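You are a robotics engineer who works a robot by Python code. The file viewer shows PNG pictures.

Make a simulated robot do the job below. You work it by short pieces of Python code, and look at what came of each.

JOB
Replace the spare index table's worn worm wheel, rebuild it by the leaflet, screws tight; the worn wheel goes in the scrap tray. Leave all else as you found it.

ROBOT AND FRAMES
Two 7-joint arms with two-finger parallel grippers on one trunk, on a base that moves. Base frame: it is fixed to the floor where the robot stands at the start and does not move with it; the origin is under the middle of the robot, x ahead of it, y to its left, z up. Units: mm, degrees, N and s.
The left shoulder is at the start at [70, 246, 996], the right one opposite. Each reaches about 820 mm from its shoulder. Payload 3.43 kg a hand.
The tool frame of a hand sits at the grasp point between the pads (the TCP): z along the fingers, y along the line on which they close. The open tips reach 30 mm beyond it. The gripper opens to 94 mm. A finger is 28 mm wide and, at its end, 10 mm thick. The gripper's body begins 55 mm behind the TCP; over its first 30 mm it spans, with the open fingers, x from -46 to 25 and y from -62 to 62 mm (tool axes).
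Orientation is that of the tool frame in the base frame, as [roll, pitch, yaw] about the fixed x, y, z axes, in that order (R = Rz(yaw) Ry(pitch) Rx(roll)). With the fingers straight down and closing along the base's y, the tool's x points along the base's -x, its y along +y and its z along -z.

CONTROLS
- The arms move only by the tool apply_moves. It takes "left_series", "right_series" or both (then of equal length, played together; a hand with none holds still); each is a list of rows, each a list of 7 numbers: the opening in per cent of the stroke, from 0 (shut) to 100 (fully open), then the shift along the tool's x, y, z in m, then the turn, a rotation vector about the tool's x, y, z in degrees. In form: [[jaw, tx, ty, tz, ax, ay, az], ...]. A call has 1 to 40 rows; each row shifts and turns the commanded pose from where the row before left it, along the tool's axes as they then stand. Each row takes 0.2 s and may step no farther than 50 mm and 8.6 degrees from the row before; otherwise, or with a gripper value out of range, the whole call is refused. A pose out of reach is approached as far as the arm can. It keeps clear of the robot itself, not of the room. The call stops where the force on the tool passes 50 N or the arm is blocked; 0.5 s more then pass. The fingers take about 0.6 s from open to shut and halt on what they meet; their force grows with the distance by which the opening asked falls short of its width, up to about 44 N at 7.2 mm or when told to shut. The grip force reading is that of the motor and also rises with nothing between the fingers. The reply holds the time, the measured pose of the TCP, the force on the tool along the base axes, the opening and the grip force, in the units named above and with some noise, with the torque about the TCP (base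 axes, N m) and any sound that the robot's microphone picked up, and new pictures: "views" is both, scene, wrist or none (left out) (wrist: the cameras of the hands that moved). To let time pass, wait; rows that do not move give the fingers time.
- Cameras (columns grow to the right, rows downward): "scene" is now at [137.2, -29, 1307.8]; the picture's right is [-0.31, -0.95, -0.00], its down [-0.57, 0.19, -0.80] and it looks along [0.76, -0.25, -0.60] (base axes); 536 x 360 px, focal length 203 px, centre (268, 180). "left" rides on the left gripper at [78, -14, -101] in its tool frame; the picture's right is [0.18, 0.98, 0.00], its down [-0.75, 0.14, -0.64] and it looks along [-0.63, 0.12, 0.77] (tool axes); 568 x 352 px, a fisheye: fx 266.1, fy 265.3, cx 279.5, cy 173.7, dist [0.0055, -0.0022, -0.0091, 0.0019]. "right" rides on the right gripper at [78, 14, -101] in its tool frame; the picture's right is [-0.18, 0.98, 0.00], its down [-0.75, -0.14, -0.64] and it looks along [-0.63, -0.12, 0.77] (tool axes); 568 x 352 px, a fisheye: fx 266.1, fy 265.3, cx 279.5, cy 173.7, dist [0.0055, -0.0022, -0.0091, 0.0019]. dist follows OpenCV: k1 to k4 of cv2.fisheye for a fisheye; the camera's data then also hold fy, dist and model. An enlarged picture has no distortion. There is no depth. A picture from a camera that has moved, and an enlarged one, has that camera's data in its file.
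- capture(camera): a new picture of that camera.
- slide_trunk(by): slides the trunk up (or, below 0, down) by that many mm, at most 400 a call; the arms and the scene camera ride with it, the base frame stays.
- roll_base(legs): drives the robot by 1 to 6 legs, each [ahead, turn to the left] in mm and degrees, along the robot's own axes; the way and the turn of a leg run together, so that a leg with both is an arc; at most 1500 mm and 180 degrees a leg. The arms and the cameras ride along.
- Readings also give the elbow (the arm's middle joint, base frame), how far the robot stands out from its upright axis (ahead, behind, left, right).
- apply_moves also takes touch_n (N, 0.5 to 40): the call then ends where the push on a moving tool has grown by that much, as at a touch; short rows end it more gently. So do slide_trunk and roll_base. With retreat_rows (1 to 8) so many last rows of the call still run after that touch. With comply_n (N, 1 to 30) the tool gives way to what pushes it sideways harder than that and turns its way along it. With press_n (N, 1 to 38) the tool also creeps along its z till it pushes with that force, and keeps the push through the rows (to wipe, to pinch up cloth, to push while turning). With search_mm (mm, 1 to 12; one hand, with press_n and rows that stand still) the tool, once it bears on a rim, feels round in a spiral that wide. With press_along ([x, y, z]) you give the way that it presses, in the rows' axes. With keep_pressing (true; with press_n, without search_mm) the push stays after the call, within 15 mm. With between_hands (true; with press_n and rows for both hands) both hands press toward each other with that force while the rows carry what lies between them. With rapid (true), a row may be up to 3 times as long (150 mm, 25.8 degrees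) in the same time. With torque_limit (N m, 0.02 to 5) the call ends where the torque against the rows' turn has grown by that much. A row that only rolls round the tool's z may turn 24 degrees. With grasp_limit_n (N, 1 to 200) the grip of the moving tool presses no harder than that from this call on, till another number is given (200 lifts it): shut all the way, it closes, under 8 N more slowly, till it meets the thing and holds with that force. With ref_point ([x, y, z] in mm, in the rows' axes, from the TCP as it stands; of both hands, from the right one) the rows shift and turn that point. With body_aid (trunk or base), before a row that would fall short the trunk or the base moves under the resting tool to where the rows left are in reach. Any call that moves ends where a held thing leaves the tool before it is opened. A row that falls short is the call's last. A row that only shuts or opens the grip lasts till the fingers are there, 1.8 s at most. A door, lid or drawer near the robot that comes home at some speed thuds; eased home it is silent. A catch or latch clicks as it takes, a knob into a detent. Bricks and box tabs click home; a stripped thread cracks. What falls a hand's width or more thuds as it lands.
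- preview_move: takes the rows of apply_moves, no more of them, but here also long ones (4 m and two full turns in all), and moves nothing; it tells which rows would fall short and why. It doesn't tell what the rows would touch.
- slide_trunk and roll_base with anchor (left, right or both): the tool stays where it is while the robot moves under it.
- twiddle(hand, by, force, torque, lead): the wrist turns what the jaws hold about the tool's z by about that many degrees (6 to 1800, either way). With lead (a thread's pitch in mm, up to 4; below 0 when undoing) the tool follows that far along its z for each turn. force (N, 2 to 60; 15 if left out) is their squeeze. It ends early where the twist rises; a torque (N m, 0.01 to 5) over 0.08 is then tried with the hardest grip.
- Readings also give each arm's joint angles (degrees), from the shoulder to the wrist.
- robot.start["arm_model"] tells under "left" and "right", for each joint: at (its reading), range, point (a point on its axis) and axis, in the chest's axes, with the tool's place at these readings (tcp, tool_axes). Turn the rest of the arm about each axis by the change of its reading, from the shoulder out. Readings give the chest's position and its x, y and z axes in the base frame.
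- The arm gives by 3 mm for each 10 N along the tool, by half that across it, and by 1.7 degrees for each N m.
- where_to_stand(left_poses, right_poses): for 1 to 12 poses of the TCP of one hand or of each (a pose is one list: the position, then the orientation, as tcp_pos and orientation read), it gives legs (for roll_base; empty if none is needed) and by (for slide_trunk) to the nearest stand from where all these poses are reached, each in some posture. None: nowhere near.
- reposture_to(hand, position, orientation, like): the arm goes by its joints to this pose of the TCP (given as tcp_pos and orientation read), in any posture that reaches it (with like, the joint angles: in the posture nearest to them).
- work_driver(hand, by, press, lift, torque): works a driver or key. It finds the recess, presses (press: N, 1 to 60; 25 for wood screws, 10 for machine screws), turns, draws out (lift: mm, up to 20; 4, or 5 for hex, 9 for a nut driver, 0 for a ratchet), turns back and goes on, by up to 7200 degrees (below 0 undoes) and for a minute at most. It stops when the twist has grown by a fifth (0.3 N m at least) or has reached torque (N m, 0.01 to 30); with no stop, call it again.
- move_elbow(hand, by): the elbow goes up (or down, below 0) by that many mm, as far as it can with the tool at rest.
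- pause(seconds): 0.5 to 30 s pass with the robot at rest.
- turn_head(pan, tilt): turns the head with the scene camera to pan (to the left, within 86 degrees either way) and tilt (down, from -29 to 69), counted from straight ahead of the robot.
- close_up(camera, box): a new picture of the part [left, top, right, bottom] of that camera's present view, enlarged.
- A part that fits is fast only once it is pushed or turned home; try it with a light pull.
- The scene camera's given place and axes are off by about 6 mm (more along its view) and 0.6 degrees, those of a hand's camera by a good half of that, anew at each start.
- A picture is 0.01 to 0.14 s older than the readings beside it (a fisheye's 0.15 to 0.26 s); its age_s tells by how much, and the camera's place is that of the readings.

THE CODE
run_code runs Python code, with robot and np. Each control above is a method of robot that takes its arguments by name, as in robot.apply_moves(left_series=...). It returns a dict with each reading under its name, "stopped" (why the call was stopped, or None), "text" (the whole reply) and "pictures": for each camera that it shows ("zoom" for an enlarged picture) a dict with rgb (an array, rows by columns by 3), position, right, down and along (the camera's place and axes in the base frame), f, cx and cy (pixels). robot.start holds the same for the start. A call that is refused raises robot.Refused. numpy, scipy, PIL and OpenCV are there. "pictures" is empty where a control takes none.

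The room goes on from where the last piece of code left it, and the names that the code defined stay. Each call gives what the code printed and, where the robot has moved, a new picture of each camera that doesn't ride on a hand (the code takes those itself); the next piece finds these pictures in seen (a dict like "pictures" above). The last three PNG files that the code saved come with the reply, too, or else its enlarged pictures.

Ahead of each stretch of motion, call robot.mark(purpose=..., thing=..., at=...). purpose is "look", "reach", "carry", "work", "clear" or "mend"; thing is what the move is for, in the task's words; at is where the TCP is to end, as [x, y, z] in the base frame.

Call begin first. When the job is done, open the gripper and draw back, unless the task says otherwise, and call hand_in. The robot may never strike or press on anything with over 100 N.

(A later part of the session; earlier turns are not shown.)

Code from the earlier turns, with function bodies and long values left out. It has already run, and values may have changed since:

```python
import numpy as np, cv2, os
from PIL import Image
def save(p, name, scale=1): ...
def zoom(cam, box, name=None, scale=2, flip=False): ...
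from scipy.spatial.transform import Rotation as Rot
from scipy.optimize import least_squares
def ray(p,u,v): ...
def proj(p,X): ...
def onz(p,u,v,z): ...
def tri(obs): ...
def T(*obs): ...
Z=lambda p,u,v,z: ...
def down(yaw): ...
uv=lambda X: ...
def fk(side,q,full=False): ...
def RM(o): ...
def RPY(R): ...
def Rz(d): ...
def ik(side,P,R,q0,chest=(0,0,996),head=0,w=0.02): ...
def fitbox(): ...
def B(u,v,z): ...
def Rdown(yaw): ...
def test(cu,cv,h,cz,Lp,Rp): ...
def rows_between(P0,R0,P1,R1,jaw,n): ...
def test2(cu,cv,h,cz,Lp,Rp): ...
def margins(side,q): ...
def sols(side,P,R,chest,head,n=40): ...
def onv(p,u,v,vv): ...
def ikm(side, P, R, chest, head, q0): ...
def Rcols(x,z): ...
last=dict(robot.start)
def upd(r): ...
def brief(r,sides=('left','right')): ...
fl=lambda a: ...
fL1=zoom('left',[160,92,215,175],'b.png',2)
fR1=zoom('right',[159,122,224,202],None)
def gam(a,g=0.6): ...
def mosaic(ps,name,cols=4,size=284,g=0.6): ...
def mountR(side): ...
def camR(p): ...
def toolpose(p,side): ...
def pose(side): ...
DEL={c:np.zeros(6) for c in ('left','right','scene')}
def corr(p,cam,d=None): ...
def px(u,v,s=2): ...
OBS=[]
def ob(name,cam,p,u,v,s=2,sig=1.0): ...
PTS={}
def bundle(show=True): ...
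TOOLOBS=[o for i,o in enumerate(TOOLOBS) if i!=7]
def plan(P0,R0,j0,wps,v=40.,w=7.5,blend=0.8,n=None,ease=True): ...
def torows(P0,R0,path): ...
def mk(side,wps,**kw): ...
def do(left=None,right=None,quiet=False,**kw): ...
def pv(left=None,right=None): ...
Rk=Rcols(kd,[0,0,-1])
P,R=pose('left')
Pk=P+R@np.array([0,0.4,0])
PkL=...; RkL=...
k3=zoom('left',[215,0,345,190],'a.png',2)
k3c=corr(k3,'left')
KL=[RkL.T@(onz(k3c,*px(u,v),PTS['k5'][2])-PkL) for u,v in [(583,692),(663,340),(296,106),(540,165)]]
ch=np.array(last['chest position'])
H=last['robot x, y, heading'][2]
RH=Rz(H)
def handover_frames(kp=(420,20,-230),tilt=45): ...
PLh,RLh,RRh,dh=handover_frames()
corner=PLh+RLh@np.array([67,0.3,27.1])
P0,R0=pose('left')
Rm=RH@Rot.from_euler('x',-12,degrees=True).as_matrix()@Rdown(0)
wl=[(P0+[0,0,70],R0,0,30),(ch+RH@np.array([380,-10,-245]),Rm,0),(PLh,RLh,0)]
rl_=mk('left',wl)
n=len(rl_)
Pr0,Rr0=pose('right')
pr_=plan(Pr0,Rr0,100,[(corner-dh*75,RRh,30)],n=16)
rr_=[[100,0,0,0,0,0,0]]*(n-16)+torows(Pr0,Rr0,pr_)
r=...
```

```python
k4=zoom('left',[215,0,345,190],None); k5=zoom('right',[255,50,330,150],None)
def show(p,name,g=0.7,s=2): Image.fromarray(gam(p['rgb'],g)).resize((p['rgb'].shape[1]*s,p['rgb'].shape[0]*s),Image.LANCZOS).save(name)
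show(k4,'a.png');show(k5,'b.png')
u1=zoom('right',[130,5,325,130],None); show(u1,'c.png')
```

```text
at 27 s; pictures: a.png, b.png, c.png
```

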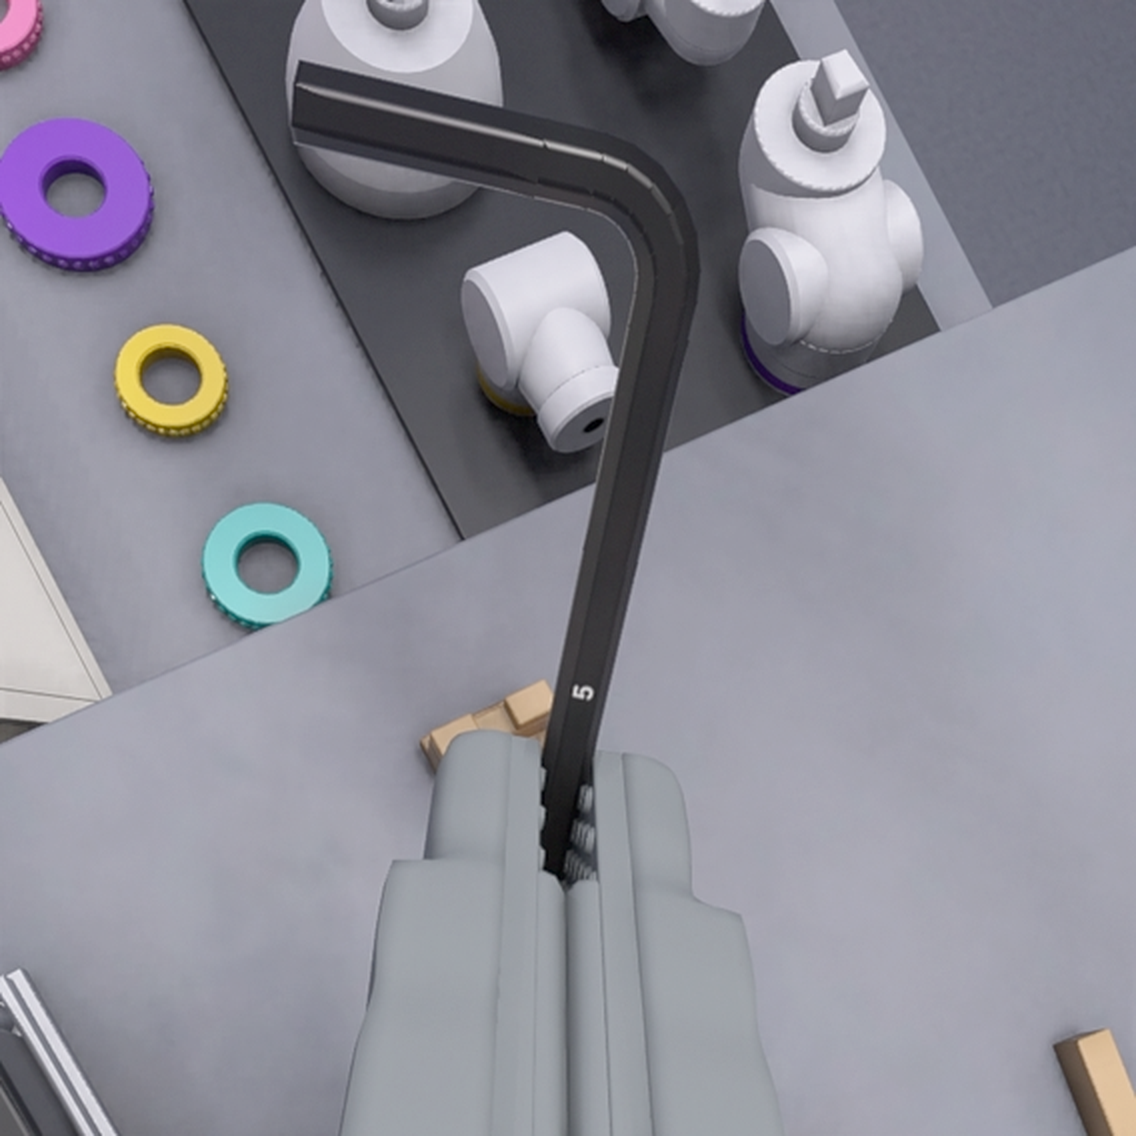

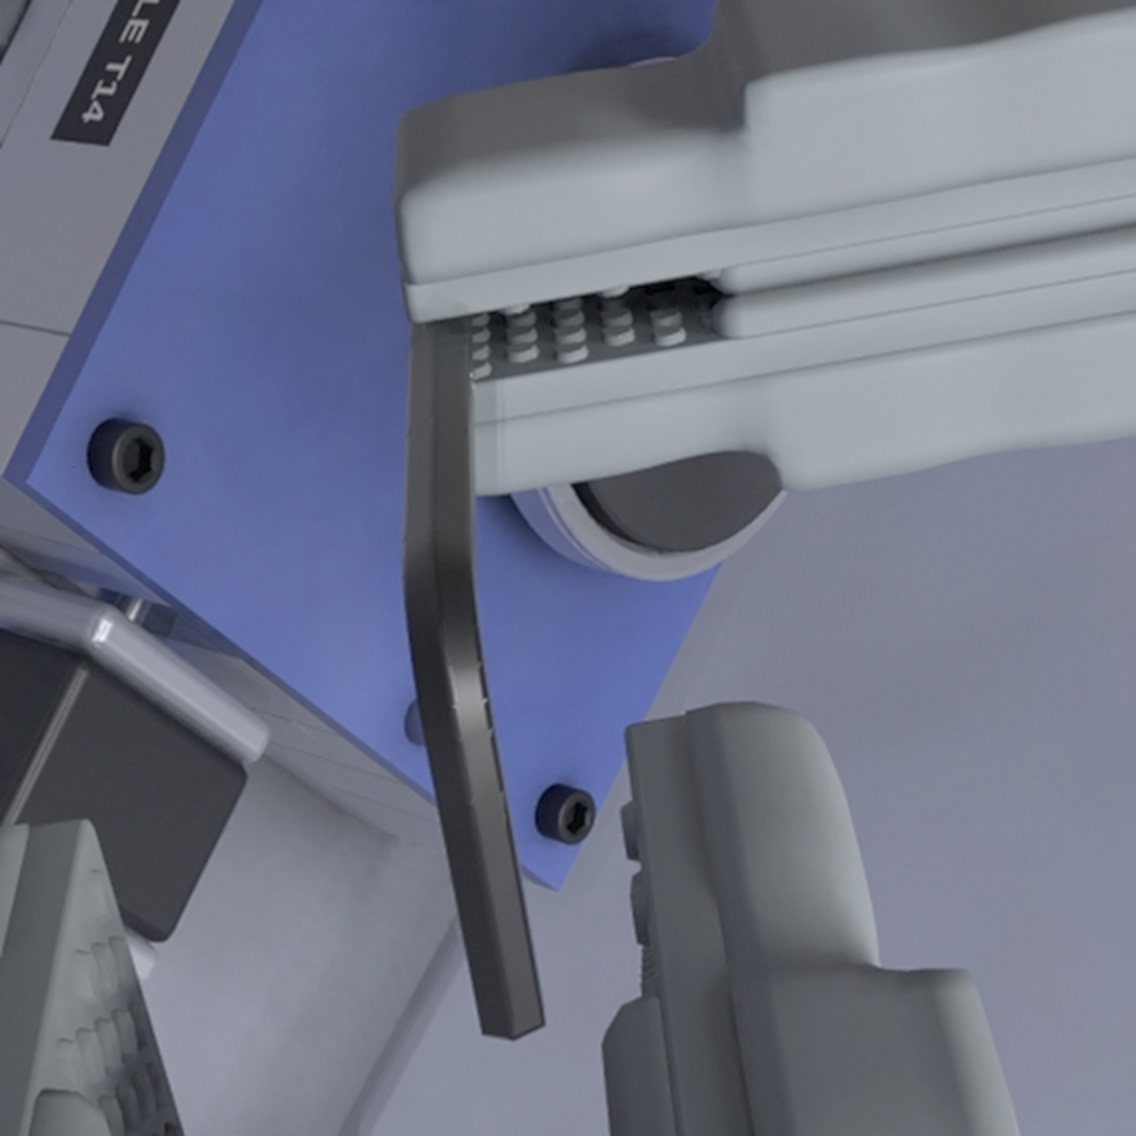

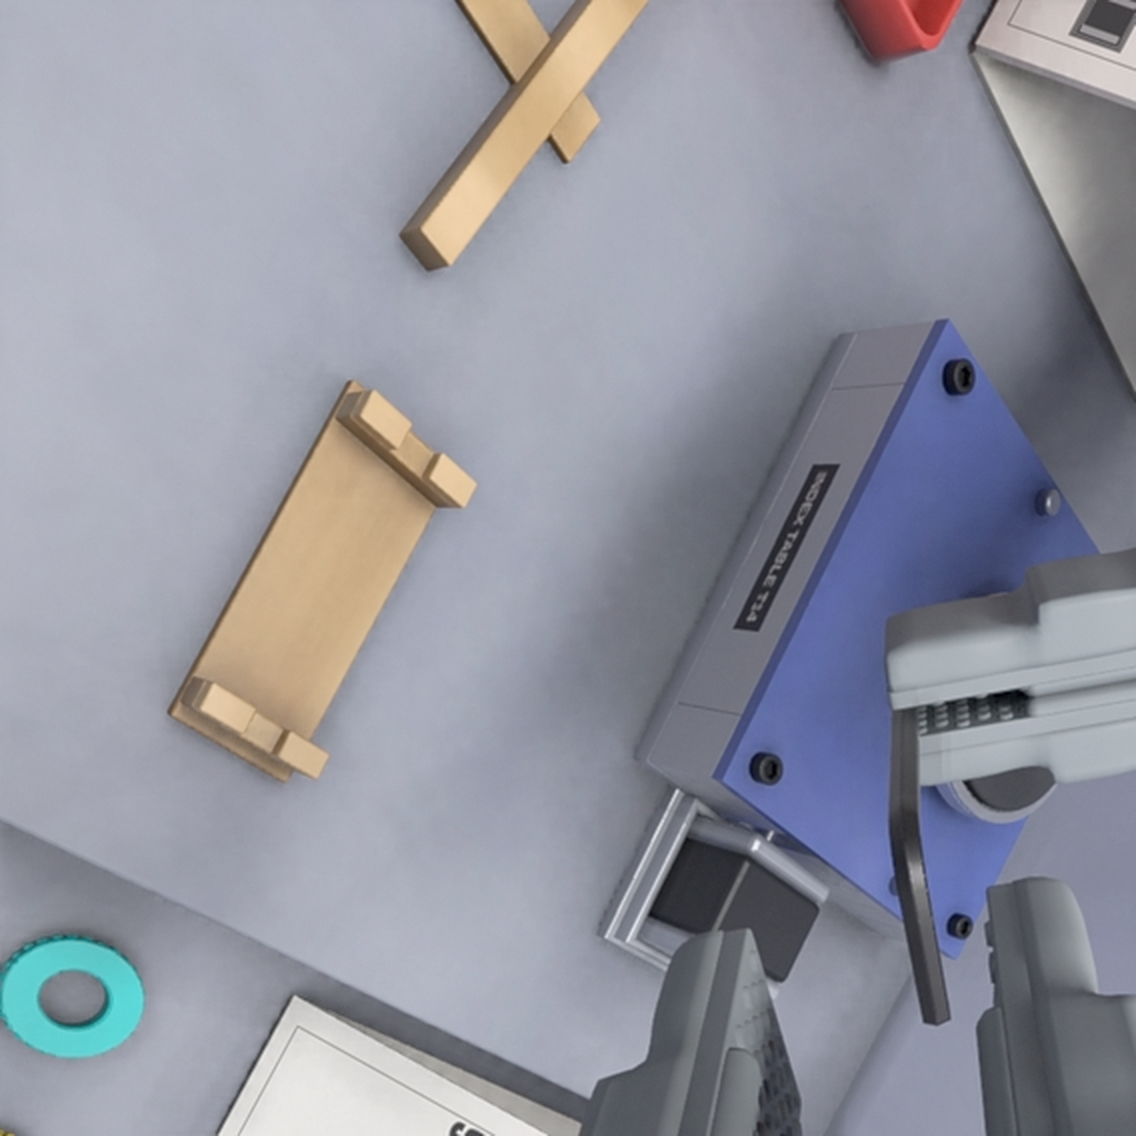

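```python
ob('FR','right',k5,138,458);ob('BR','right',k5,574,817);ob('FL','right',u1,965,376);ob('cr1','right',u1,168,713);ob('cr2','right',u1,350,380)
bundle(True)
def overlay(p,cam,lines,name,s=2,g=0.7,pts=None):
    im=np.array(Image.fromarray(gam(p['rgb'],g)).resize((p['rgb'].shape[1]*s,p['rgb'].shape[0]*s),Image.LANCZOS)); pc=corr(p,cam) if cam else p
    for L in lines:
        q=(np.atleast_2d(proj(pc,np.array(L)))+0.5)*s-0.5
        cv2.polylines(im,[np.round(q*16).astype(np.int32)],False,(0,255,0),1,cv2.LINE_AA,4)
    for X in (pts or []):
        q=(proj(pc,X)+0.5)*s-0.5; cv2.drawMarker(im,(int(round(q[0])),int(round(q[1]))),(255,0,0),cv2.MARKER_CROSS,14,1)
    Image.fromarray(im).save(name)
def keylines(corner,a,b,La=90.8,Lb=32.4):
    # a: corner->long tip, b: corner->short tip
    n=np.cross(a,b); out=[]
    for k in range(6):
        c,s=2.887*np.cos(k*np.pi/3),2.887*np.sin(k*np.pi/3)
        out.append([corner+a*12+b*c+n*s,corner+a*La+b*c+n*s]); out.append([corner+b*12+a*c+n*s,corner+b*Lb+a*c+n*s])
    for L_,d_,e_ in ((La,a,b),(Lb,b,a)):
        out.append([corner+d_*L_+2.887*(e_*np.cos(k*np.pi/3)+n*np.sin(k*np.pi/3)) for k in range(7)])
    return out
PL,RL=pose('left'); PR,RR=pose('right')
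ang=np.radians(0.75); aL=-np.array([np.cos(ang),np.sin(ang),0]); bL=np.array([np.sin(ang),-np.cos(ang),0]); cL=np.array([66.8,0.5,27.1])
kl=keylines(PL+RL@cL,RL@aL,RL@bL)
overlay(k4,'left',kl,'a.png'); overlay(k5,'right',kl,'b.png')
print(RR.T@(PL+RL@cL-PR),RR.T@RL@aL,RR.T@RL@bL)
```

```text
cost 33.79223480102447 118 geom [ 13.74  48.08  29.44  24.81 -64.89  39.64  21.79]
left [ 1.45  0.11 -7.38 -0.09  0.22  0.1 ] +- [0.17 0.45 0.52 0.09 0.06 0.04]
right [ 1.12 -1.47 -5.37 -0.29  0.08  0.05] +- [0.16 0.44 0.52 0.08 0.05 0.06]
scene [-2.7  -2.68  4.02  0.32  0.14  0.01] +- [2.75 2.72 1.9  0.18 0.19 0.17]
[('left', 'c', array([-0.1,  2.1])), ('left', 'c', array([ 0.7, -2.2])), ('left', 'c', array([-0.4,  0.5])), ('left', 'c', array([0.9, 0.5])), ('right', 'c', array([-0. , -0.9])), ('right', 'c', array([0.8, 1.3])), ('right', 'c', array([ 0.2, -2.3])), ('left', 'o', array([-0.9, -0.3])), ('left', 'i', array([ 1.2, -0.8])), ('left', 'i', array([-0.1, -0.5])), ('left', 'o', array([-0.1,  1.3])), ('right', 'o', array([-0.2, -2.9])), ('right', 'i', array([-0.5, -2. ])), ('right', 'i', array([1.3, 3.3])), ('right', 'o', array([-0.6,  1.8])), ('klong', 'scene', array([ 0.3, -0.1])), ('klong', 'left', array([ 0.7, -0.4])), ('klong', 'right', array([-0.9,  1. ])), ('kshort', 'scene', array([-0.6,  0.8])), ('kshort', 'left', array([-1.6, -0.6])), ('kshort', 'right', array([-0.6,  0.3])), ('k5', 'scene', array([ 0.1, -0. ])), ('k5', 'left', array([-0.4,  0.9])), ('k5', 'right', array([-1. ,  0.1])), ('cr1', 'scene', array([-0.6, -0.9])), ('cr1', 'left', array([ 0.1, -1.3])), ('cr1', 'right', array([ 0.6, -0.2])), ('cr2', 'scene', array([-0.2, -1.4])), ('cr2', 'left', array([ 0.1, -0. ])), ('cr2', 'right', array([ 1.3, -0.6])), ('FR', 'scene', array([-0.1,  0.4])), ('FR', 'left', array([-0.1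,  0.5])), ('FL', 'scene', array([-0.1,  0.4])), ('FL', 'left', array([-0. ,  1.2])), ('BR', 'scene', array([ 0.9, -0. ])), ('BR', 'left', array([0.4, 0.4])), ('BL', 'scene', array([0.1, 0.2])), ('BL', 'left', array([0.1, 0.3])), ('klong', 'left', array([ 0.6, -1.5])), ('kshort', 'left', array([-0.3, -1.9])), ('k5', 'left', array([ 1.6, -1.8])), ('klong', 'left', array([-4. ,  1.4])), ('k5', 'left', array([-3.9,  1.1])), ('FR', 'right', array([-0.2,  0.1])), ('BR', 'right', array([ 0. , -0.2])), ('FL', 'right', array([-0.7,  0.1])), ('cr1', 'right', array([-0.3,  0.8])), ('cr2', 'right', array([-0.9,  1.3]))]
{'BL': array([ 912.03, -332.28,  861.63]), 'BR': array([ 871.31, -464.11,  861.26]), 'FL': array([ 800.75, -297.12,  861.14]), 'FR': array([ 759.2 , -428.13,  861.28]), 'cr1': array([ 607.01, -456.76,  803.84]), 'cr2': array([ 641.22, -364.04,  803.6 ]), 'k5': array([ 515.93, -378.37,  807.13]), 'klong': array([ 478.16, -406.57,  804.56]), 'kshort': array([ 531.64, -325.07,  804.62])}
[-0.18  1.54 74.78] [-0.01  0.01  1.  ] [-1.   -0.01 -0.01]
at 27 s; pictures: a.png, b.png
```

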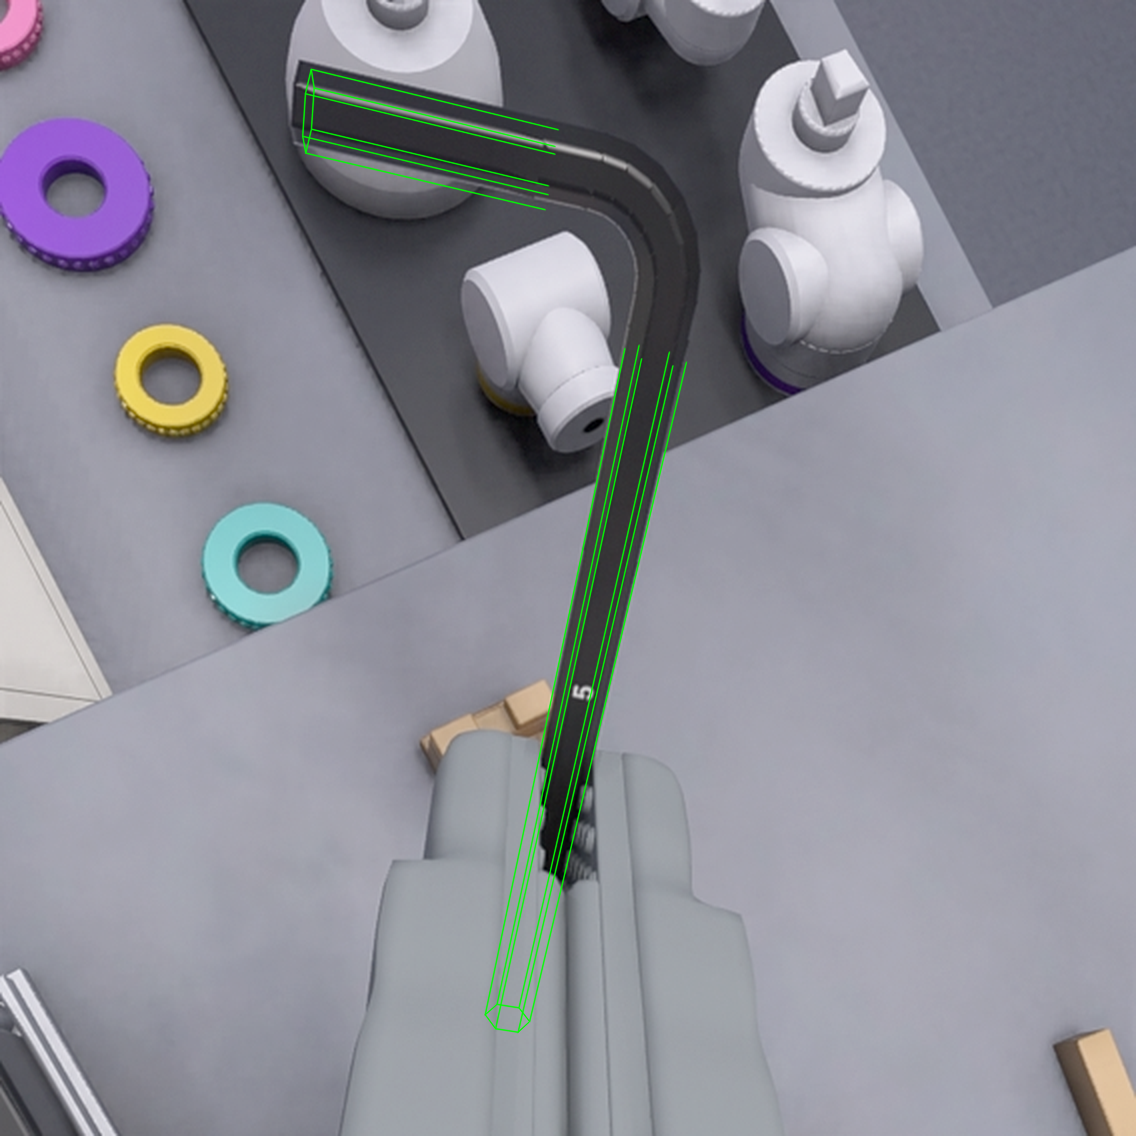

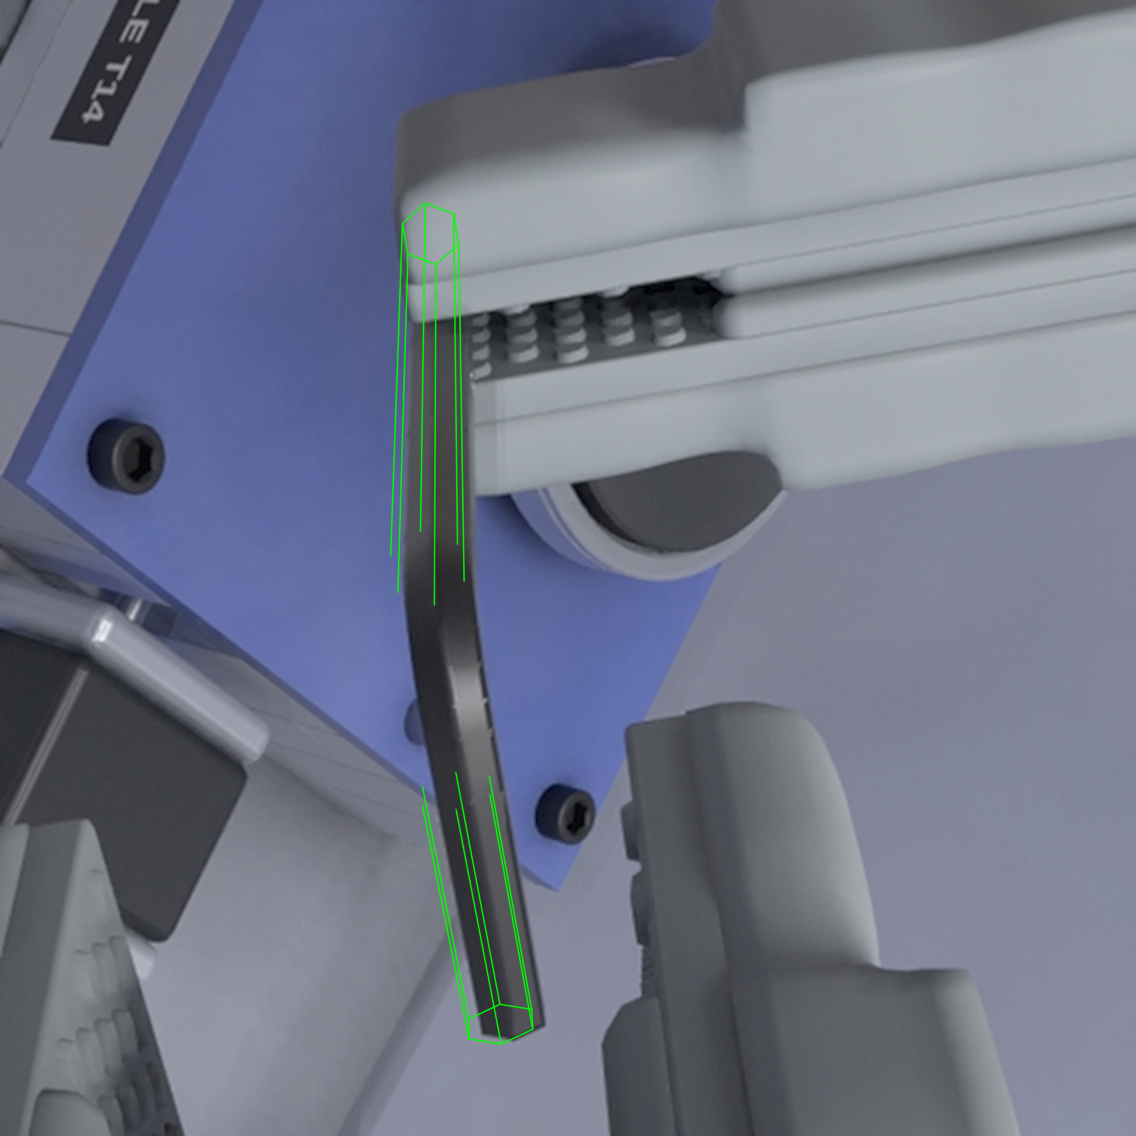

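```python
PRIOR={'k5':(2,804.6,0.6)}
VD={}
def vkey(cam,p): return (cam,)+tuple(np.round(np.array(p['position'])/1.0).astype(int))
def bundle(show=False):
    names=sorted({o[0] for o in OBS}); cams=['left','right','scene']
    views=sorted({vkey(o[1],o[2]) for o in OBS}); nv=len(views); vi={k:i for i,k in enumerate(views)}
    X0=[PTS[n] if n in PTS else tri([(corr(o[2],o[1]),*o[3]) for o in OBS if o[0]==n])[0] for n in names]
    x0=np.r_[np.concatenate([DEL[c] for c in cams]),[14,47,30,25,-60,40,24],np.zeros(6*nv),np.concatenate(X0)]
    TP=[toolpose(o[1],o[0]) for o in TOOLOBS]
    def f(x,det=False):
        D={c:x[6*i:6*i+6] for i,c in enumerate(cams)}; g=x[18:25]; vd=x[25:25+6*nv].reshape(-1,6); X=dict(zip(names,x[25+6*nv:].reshape(-1,3))); res=[];lab=[]
        for (cam,p,k,sx,sy,uv_),(P,R) in zip(TOOLOBS,TP):
            L={'c':[sx*g[0],sy*g[1],g[2]],'o':[g[3],sy*g[5],g[4]],'i':[g[3],sy*g[6],g[4]]}[k]
            e=proj(corr(p,cam,D[cam]),P+R@np.array(L))-uv_; res+=list(e/(1.5 if k=='c' else 2)); lab.append((cam,k,e.round(1)))
        for n,cam,p,uv_,sig in OBS:
            e=proj(corr(p,cam,D[cam]+vd[vi[vkey(cam,p)]]),X[n])-uv_; res+=list(e/sig); lab.append((n,cam,e.round(1)))
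        for c in cams: res+=list(D[c][:3]/(np.array([2,2,4]) if c!='scene' else np.array([3.5,3.5,7])))+list(D[c][3:]/(0.25 if c!='scene' else 0.4))
        res+=list((vd/np.array([.6,.6,.6,.1,.1,.1])).ravel())
        res+=[(g[0]-14)/1,(g[1]-46.9)/1.0,(g[2]-30)/0.3,(g[3]-25)/2]
        for n,(i,val,sg) in PRIOR.items():
            if n in X: res.append((X[n][i]-val)/sg)
        return lab if det else np.array(res)
    s=least_squares(f,x0,loss='soft_l1',f_scale=2)
    for i,c in enumerate(cams): DEL[c]=s.x[6*i:6*i+6].copy()
    PTS.update(dict(zip(names,s.x[25+6*nv:].reshape(-1,3)))); VD.update(dict(zip(views,s.x[25:25+6*nv].reshape(-1,6))))
    sd=np.sqrt(np.diag(np.linalg.inv(s.jac.T@s.jac)))
    print('cost',s.cost,len(s.fun)-len(s.x),'geom',s.x[18:25])
    for i,c in enumerate(cams): print(c,DEL[c],'+-',sd[6*i:6*i+6])
    if show: print([l for l in f(s.x,True) if np.abs(l[2]).max()>1.5]); print(VD)
    print(PTS)
bundle(True)
def fitkey(views,P,R,c0,a0,b0):
    # views: (pic,cam,[(kind,(u,v))...]); kinds: 'L' centre line of the long arm, 'S' of the short arm, 'st' short tip centre, 'lt' long tip centre
    def geo(x):
        Rr=Rot.from_rotvec(np.radians(x[3:6])).as_matrix(); return c0+x[:3],Rr@a0,Rr@b0
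    def f(x):
        c,a,b=geo(x); res=[]
        for p,cam,oo in views:
            for k,(u,v) in oo:
                o,d=ray(corr(p,cam),*px(u,v)); o=R.T@(o-P); d=R.T@d
                if k in 'LS':
                    n=np.cross(d,a if k=='L' else b); res.append((c-o)@n/np.linalg.norm(n))
                else: res+=list(np.cross(c+(b*32.4 if k=='st' else a*90.8)-o,d))
        return np.r_[res,x[:3]*0.05,x[3:]*0.1]
    s=least_squares(f,np.zeros(6)); print('res',s.fun); return geo(s.x)
c_,a_,b_=fitkey([(k4,'left',[('L',(655,340)),('L',(579,700)),('S',(542,162)),('st',(297,103))]),(k5,'right',[('L',(442,330)),('L',(439,540)),('S',(468,800)),('st',(513,1020))])],PR,RR,np.array([0,1.5,75]),np.array([0,0,1.]),np.array([-1.,0,0]))
np.set_printoptions(precision=3); print(c_,a_,b_)
```

```text
cost 22.1580925547283 67 geom [ 13.65  47.74  29.99  24.7  -63.9   39.2   21.55]
left [ 1.5  -0.13 -5.81  0.01  0.2   0.14] +- [0.22 0.37 0.94 0.12 0.08 0.05]
right [ 1.02 -1.63 -3.84 -0.14  0.12  0.06] +- [0.25 0.37 0.93 0.12 0.09 0.06]
scene [-2.78 -1.1   5.21  0.3   0.15  0.02] +- [2.63 2.51 2.27 0.2  0.2  0.19]
[('left', 'c', array([-0.5,  2.2])), ('left', 'c', array([ 0.5, -1.9])), ('right', 'c', array([0.5, 2.2])), ('right', 'c', array([-0.1, -1.8])), ('right', 'o', array([-0.4, -2.2])), ('right', 'i', array([-0.2, -1.7])), ('right', 'i', array([1.6, 2.7]))]
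{('left', np.int64(412), np.int64(-13), np.int64(1090)): array([ 0.11, -0.02, -0.18, -0.03,  0.02,  0.01]), ('left', np.int64(552), np.int64(-334), np.int64(946)): array([-0.61, -0.31, -0.13,  0.02, -0.04, -0.01]), ('left', np.int64(581), np.int64(-336), np.int64(1057)): array([ 0.25, -0.43, -0.23,  0.06,  0.02,  0.02]), ('right', np.int64(288), np.int64(-399), np.int64(1137)): array([-0.27,  0.06,  0.13, -0.  , -0.03, -0.03]), ('right', np.int64(506), np.int64(-444), np.int64(1168)): array([-0.65,  0.52,  0.13, -0.09, -0.09, -0.12]), ('scene', np.int64(137), np.int64(-29), np.int64(1308)): array([-0.08, -0.03,  0.04,  0.02,  0.01,  0.  ])}
{'BL': array([ 913.21, -332.96,  859.1 ]), 'BR': array([ 872.03, -464.74,  858.9 ]), 'FL': array([ 801.36, -297.55,  858.8 ]), 'FR': array([ 759.9 , -428.84,  858.89]), 'cr1': array([ 607.45, -457.46,  801.34]), 'cr2': array([ 641.66, -364.59,  801.04]), 'k5': array([ 515.91, -378.52,  805.06]), 'klong': array([ 478.17, -406.74,  802.56]), 'kshort': array([ 531.99, -325.25,  802.26])}
res [-0.28  0.   -0.14  0.21 -0.06 -0.28  0.   -0.06 -0.02 -0.03  0.66  0.03 -0.01  0.04 -0.01 -0.07 -0.05 -0.03]
[-0.296  2.254 74.823] [-0.008  0.013  1.   ] [-1.     0.005 -0.009]
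at 27 s; pictures: none, as the robot has not moved
```

```python
aw=RR@a_; bw=RR@b_; xw=-(bw-aw*(aw@bw)); xw/=np.linalg.norm(xw); RRg=Rcols(xw,aw); cw=PR+RR@c_; PRg=cw-2*aw
robot.mark(purpose='reach',thing='hex key',at=fl(PRg))
rows=mk('right',[(cw-45*aw,RRg,24),(PRg,RRg,18,20)])
if pv(right=rows): r=do(right=rows); print(PRg,RPY(RRg))
k6=zoom('left',[215,0,345,190],None); k7=zoom('right',[240,60,330,215],None)
PR,RR=pose('right'); kl=keylines(cw,aw,bw)
overlay(k6,'left',kl,'a.png'); overlay(k7,'right',kl,'b.png'); print(RR.T@(cw-PR),RR.T@aw,RR.T@bw)
```

```text
preview 5 rows: every row is in reach
t=28.3 stopped=None
 right: P=[643.6, -442.6, 1036.8] O=[134.7, 0.6, 124.8] F=[-0.3, 0.3, -0.2] T=[-0.01, 0.04, -0.02] w=17.1 gf=0.0 q=[104.1, 51.0, 66.9, 121.0, -51.6, -40.3, 62.2]
 {"right joints allow a turn about the tool's z of": [200.0, -250.0], 'robot x, y, heading': [425.2, -82.8, -54.9], 'chest position': [425.6, -81.4, 1216.6]}
  cam-pose right [ 645.115 -441.407 1037.192] [134.652   0.608 124.83 ]
[ 644.551 -441.695 1036.087] [134.404   0.694 125.17 ]
[ 0.104 -1.217  2.329] [0.003 0.004 1.   ] [-1.     0.005  0.003]
at 28 s; pictures: scene, a.png, b.png
```

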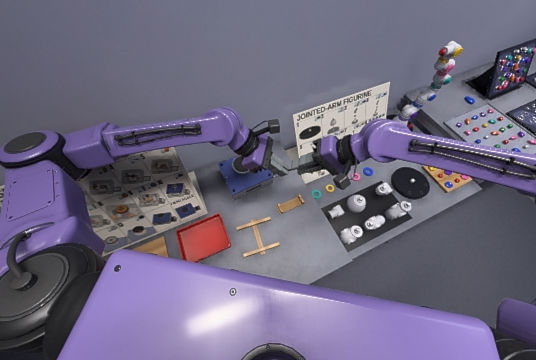

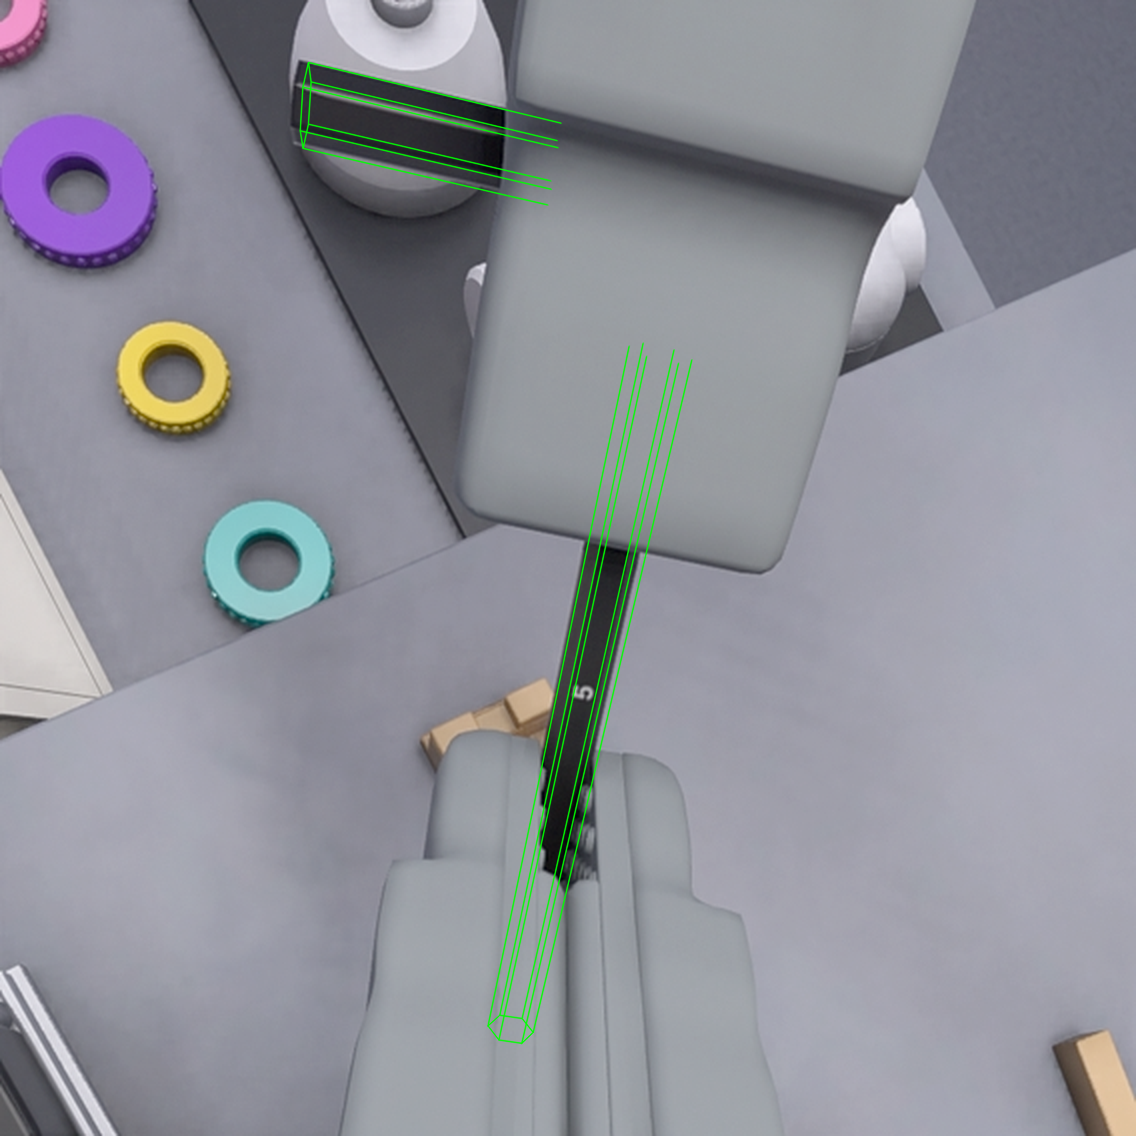

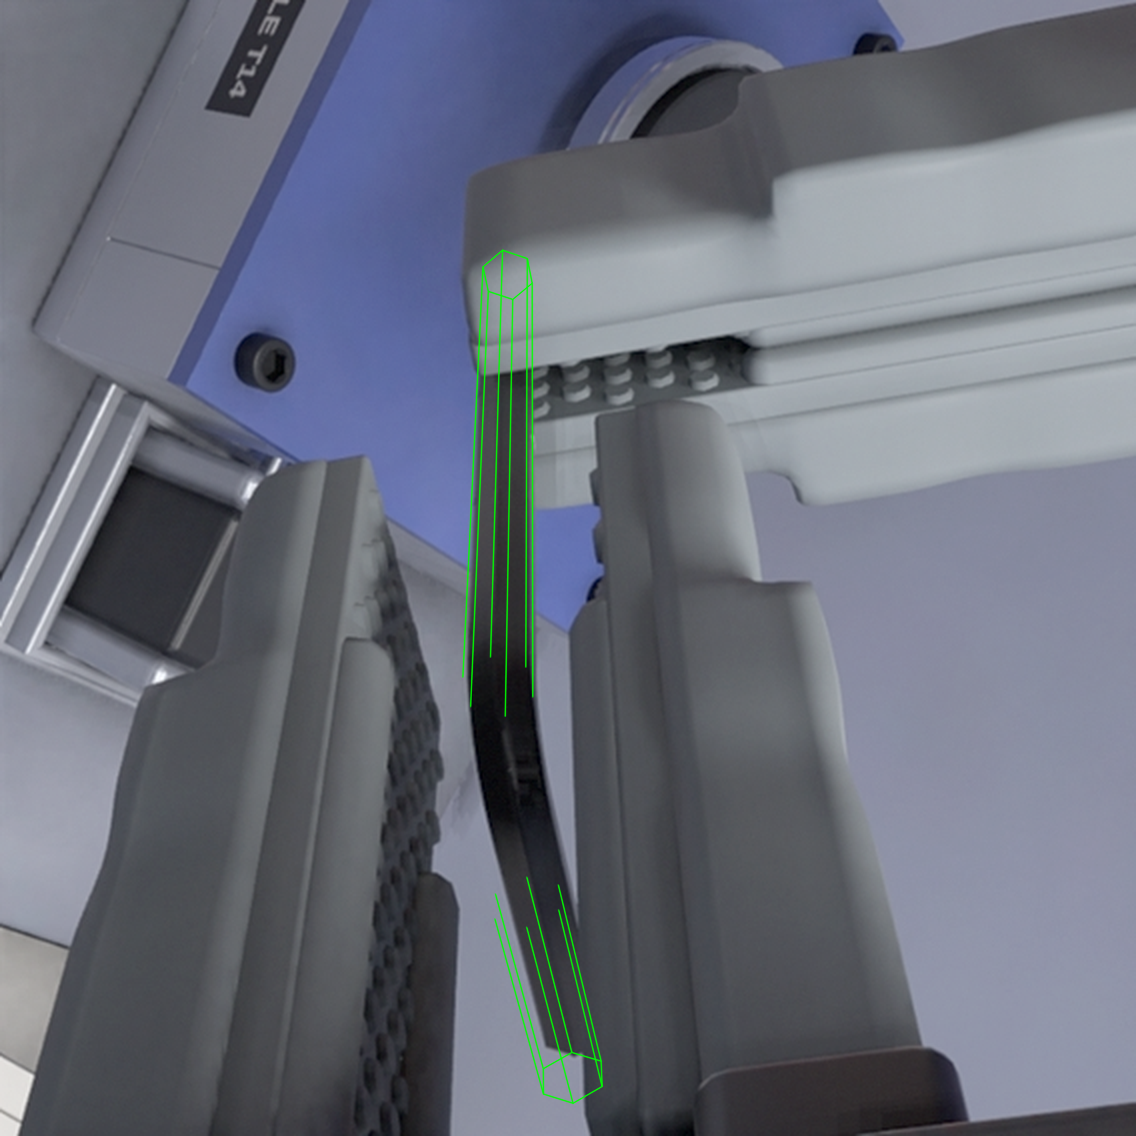

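```python
def onplane(p,cam,u,v,P,R,ax,val):
    o,d=ray(corr(p,cam),*px(u,v)); o=R.T@(o-P); d=R.T@d; return o+d*(val-o[ax])/d[ax]
for nm,(u,v),y in [('left edge',(514,95),14),('left edge',(459,490),14),('right edge',(850,330),16),('right edge',(784,545),16),('key',(610,550),-1),('key',(579,700),-1),('stip',(297,103),-1),('tip edge',(620,547),12)]:
    print(nm,onplane(k6,'left',u,v,PR,RR,1,y))
c_,a_,b_=fitkey([(k6,'left',[('L',(611,552)),('L',(579,700)),('S',(500,147)),('st',(297,103))]),(k7,'right',[('L',(506,380)),('L',(501,650)),('S',(544,900)),('st',(574,1033))])],PR,RR,np.array([0,-1,2.3]),np.array([0,0,1.]),np.array([-1.,0,0])); print(c_,a_,b_)
```

```text
left edge [-15.879  14.     -2.757]
left edge [-15.67   14.     24.834]
right edge [12.122 16.     6.521]
right edge [12.077 16.    23.271]
key [-0.415 -1.    32.264]
key [-0.169 -1.    48.173]
stip [-32.951  -1.      2.383]
tip edge [-1.083 12.    27.482]
res [-0.549 -0.068 -1.301  0.654 -0.232 -1.338 -0.076  0.18   0.427 -0.054  2.69   0.354  0.046  0.023  0.07   0.048 -0.132 -0.069]
[ 0.911 -0.532  3.696] [-0.023 -0.008  1.   ] [-1.     0.012 -0.023]
at 28 s; pictures: none, as the robot has not moved
```

```python
r=do(right=[[14,0.0015,-0.0007,0.001,0,0,0],[12,0,0,0,0,0,0],[0,0,0,0,0,0,0]])
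print(r['left_ft_force'],r['left_torque'],r['left_grip_width'])
k8=zoom('left',[215,0,345,190],None); k9=zoom('right',[240,60,330,215],None); PR,RR=pose('right')
show(k8,'a.png');show(k9,'b.png')
```

```text
t=29.3 stopped=None
 right: P=[645.0, -441.0, 1035.1] O=[134.2, 0.5, 124.8] F=[0.1, 0.7, 0.6] T=[-0.02, 0.02, 0.02] w=8.0 gf=43.9 q=[103.7, 51.0, 66.8, 121.1, -51.7, -39.7, 61.8]
 {"right joints allow a turn about the tool's z of": [200.0, -250.0], 'robot x, y, heading': [425.2, -82.9, -54.9], 'chest position': [425.4, -81.5, 1216.6]}{'left_mean force': [0.06, 0.02, -0.38], 'right_mean force': [-0.1, 0.13, 0.3]}
  cam-pose right [ 645.089 -440.529 1036.566] [134.23    0.473 124.817]
[0.0, -0.5, -0.5] [0.08, -0.05, -0.05] 4.3
at 29 s; pictures: scene, a.png, b.png
```

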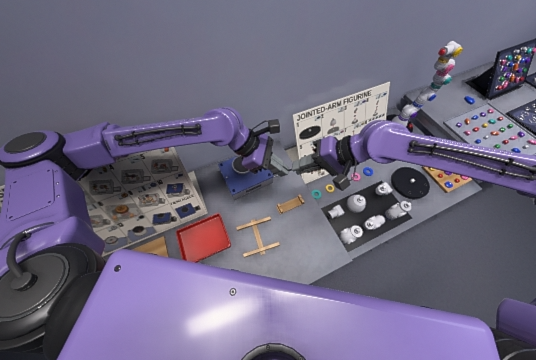

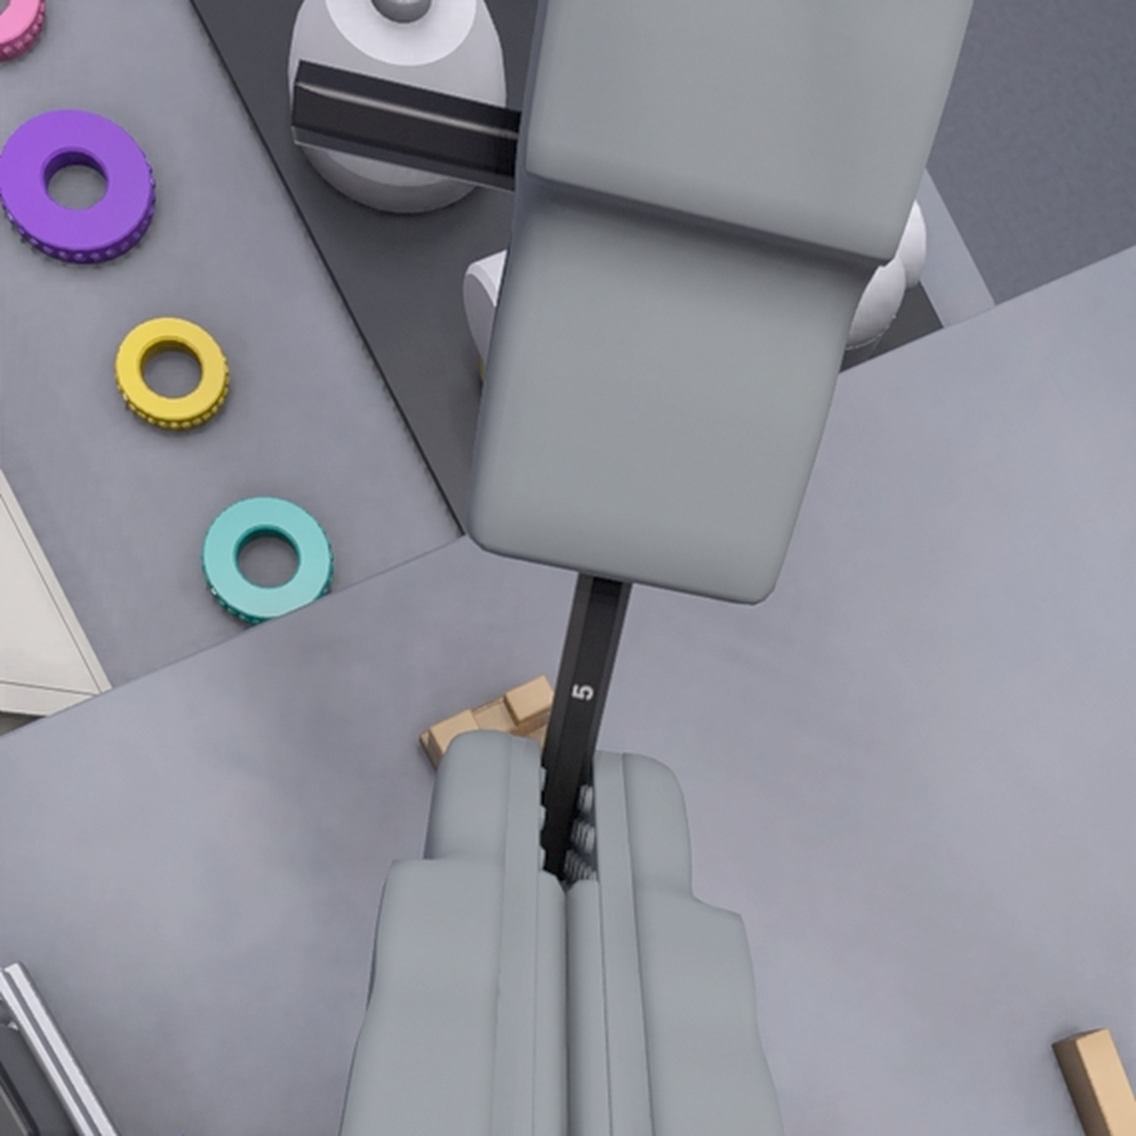

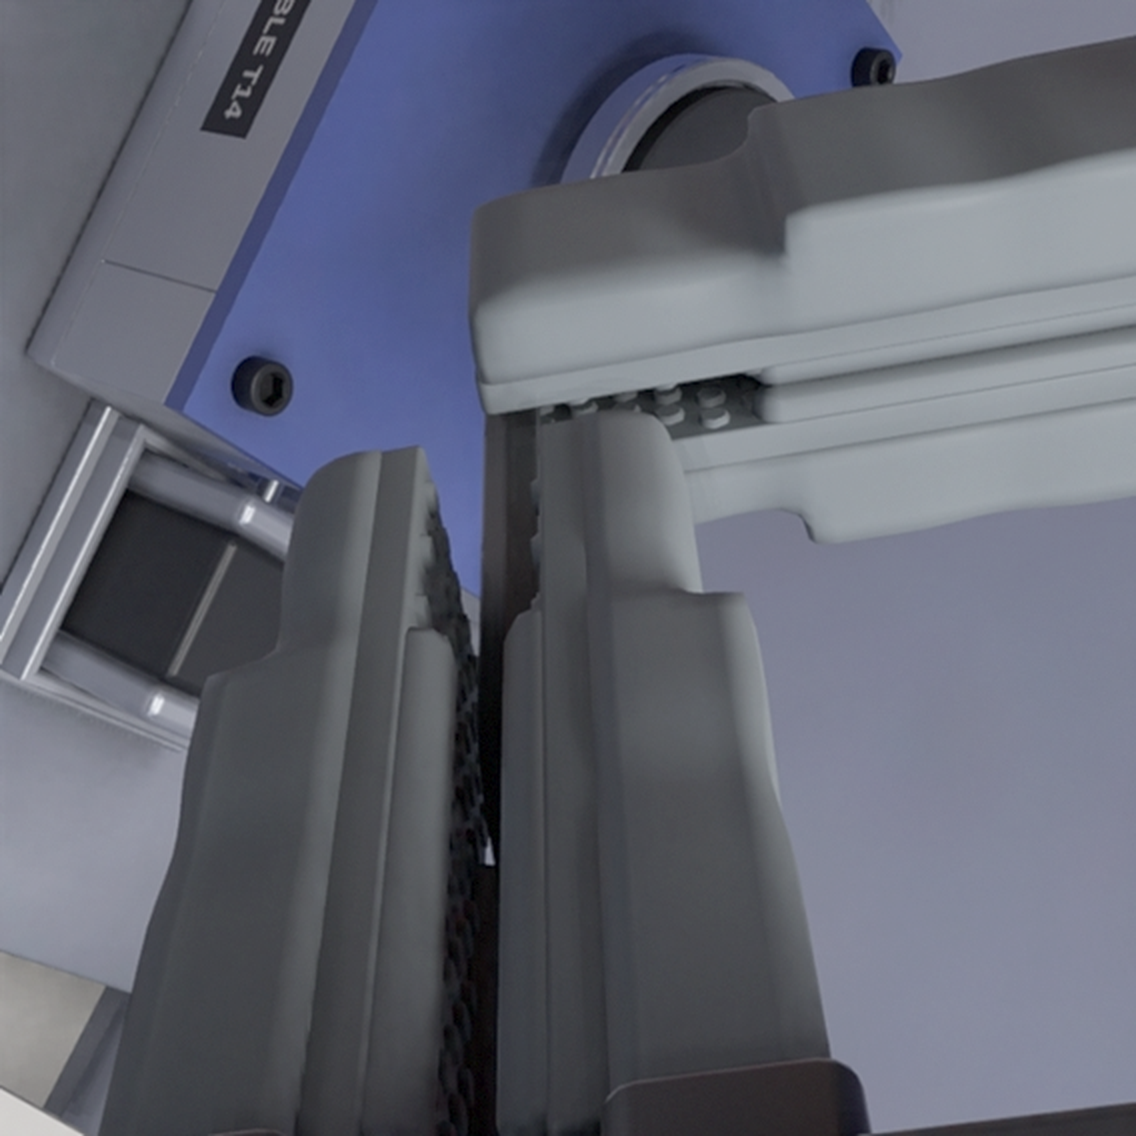

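```python
P,R=toolpose(fL1,'left')
for u,v,y in [(548,492,-47.7),(605,512,-45.5),(620,545,-45),(600,955,-47.7),(638,990,-45)]: print(onplane(fL1,'left',u,v,P,R,1,y))
P,R=toolpose(fR1,'right')
for u,v,y in [(458,505,-47.7),(520,505,-46),(562,560,-45),(700,915,-47.7),(770,960,-45)]: print(onplane(fR1,'right',u,v,P,R,1,y))
for nm,(u,v),y in [('left edge',(520,175),9),('left edge',(470,520),9),('right edge',(848,340),11),('right edge',(775,580),11),('key',(606,582),0),('key',(579,700),0),('stip',(297,103),0),('tip edge',(610,580),7)]:
    print(nm,onplane(k8,'left',u,v,PR,RR,1,y))
```

```text
[ 13.274 -47.7     3.86 ]
[ 13.083 -45.5     3.401]
[ 11.746 -45.      3.39 ]
[-11.342 -47.7     7.036]
[ -9.607 -45.      3.006]
[ 13.666 -47.7     3.126]
[ 12.562 -46.      4.172]
[ 10.362 -45.      3.3  ]
[ -9.331 -47.7     4.584]
[-11.228 -45.      3.253]
left edge [-14.827   9.      1.205]
left edge [-14.616   9.     27.567]
right edge [13.268 11.     6.851]
right edge [13.237 11.    26.812]
key [-0.462  0.    33.82 ]
key [-0.541  0.    46.48 ]
stip [-33.133   0.      0.939]
tip edge [-0.947  7.    31.099]
at 29 s; pictures: none, as the robot has not moved
```

```python
robot.mark(purpose='mend',thing='hex key',at=fl(PR-9.5*RR[:,2]))
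r=do(right=[[15,0,0,0,0,0,0],[15,0,0,-0.005,0,0,0],[15,0,0,-0.0045,0,0,0],[14,0,0,0,0,0,0],[0,0,0,0,0,0,0]])
print(r['left_ft_force'],r['left_torque'],r['left_grip_width'])
k8=zoom('left',[215,0,345,190],None); k9=zoom('right',[240,60,330,215],None); PR,RR=pose('right')
show(k8,'a.png');show(k9,'b.png')
```

```text
t=31.3 stopped=None
 right: P=[636.4, -446.0, 1042.1] O=[134.2, 0.5, 124.8] F=[1.2, -1.3, 0.5] T=[0.06, -0.02, -0.01] w=4.3 gf=44.0 q=[104.5, 52.7, 67.2, 121.7, -50.1, -41.2, 61.1]
 {"right joints allow a turn about the tool's z of": [200.0, -250.0], 'robot x, y, heading': [425.2, -82.9, -54.9], 'chest position': [425.5, -81.4, 1216.6]}{'left_mean force': [0.36, 0.37, -0.12], 'right_mean force': [-0.22, 0.03, 0.21]}
  cam-pose right [ 638.917 -444.766 1042.026] [134.124   0.433 124.894]
[0.4, -0.1, -1.0] [-0.04, -0.02, 0.05] 4.3
at 31 s; pictures: scene, a.png, b.png
```

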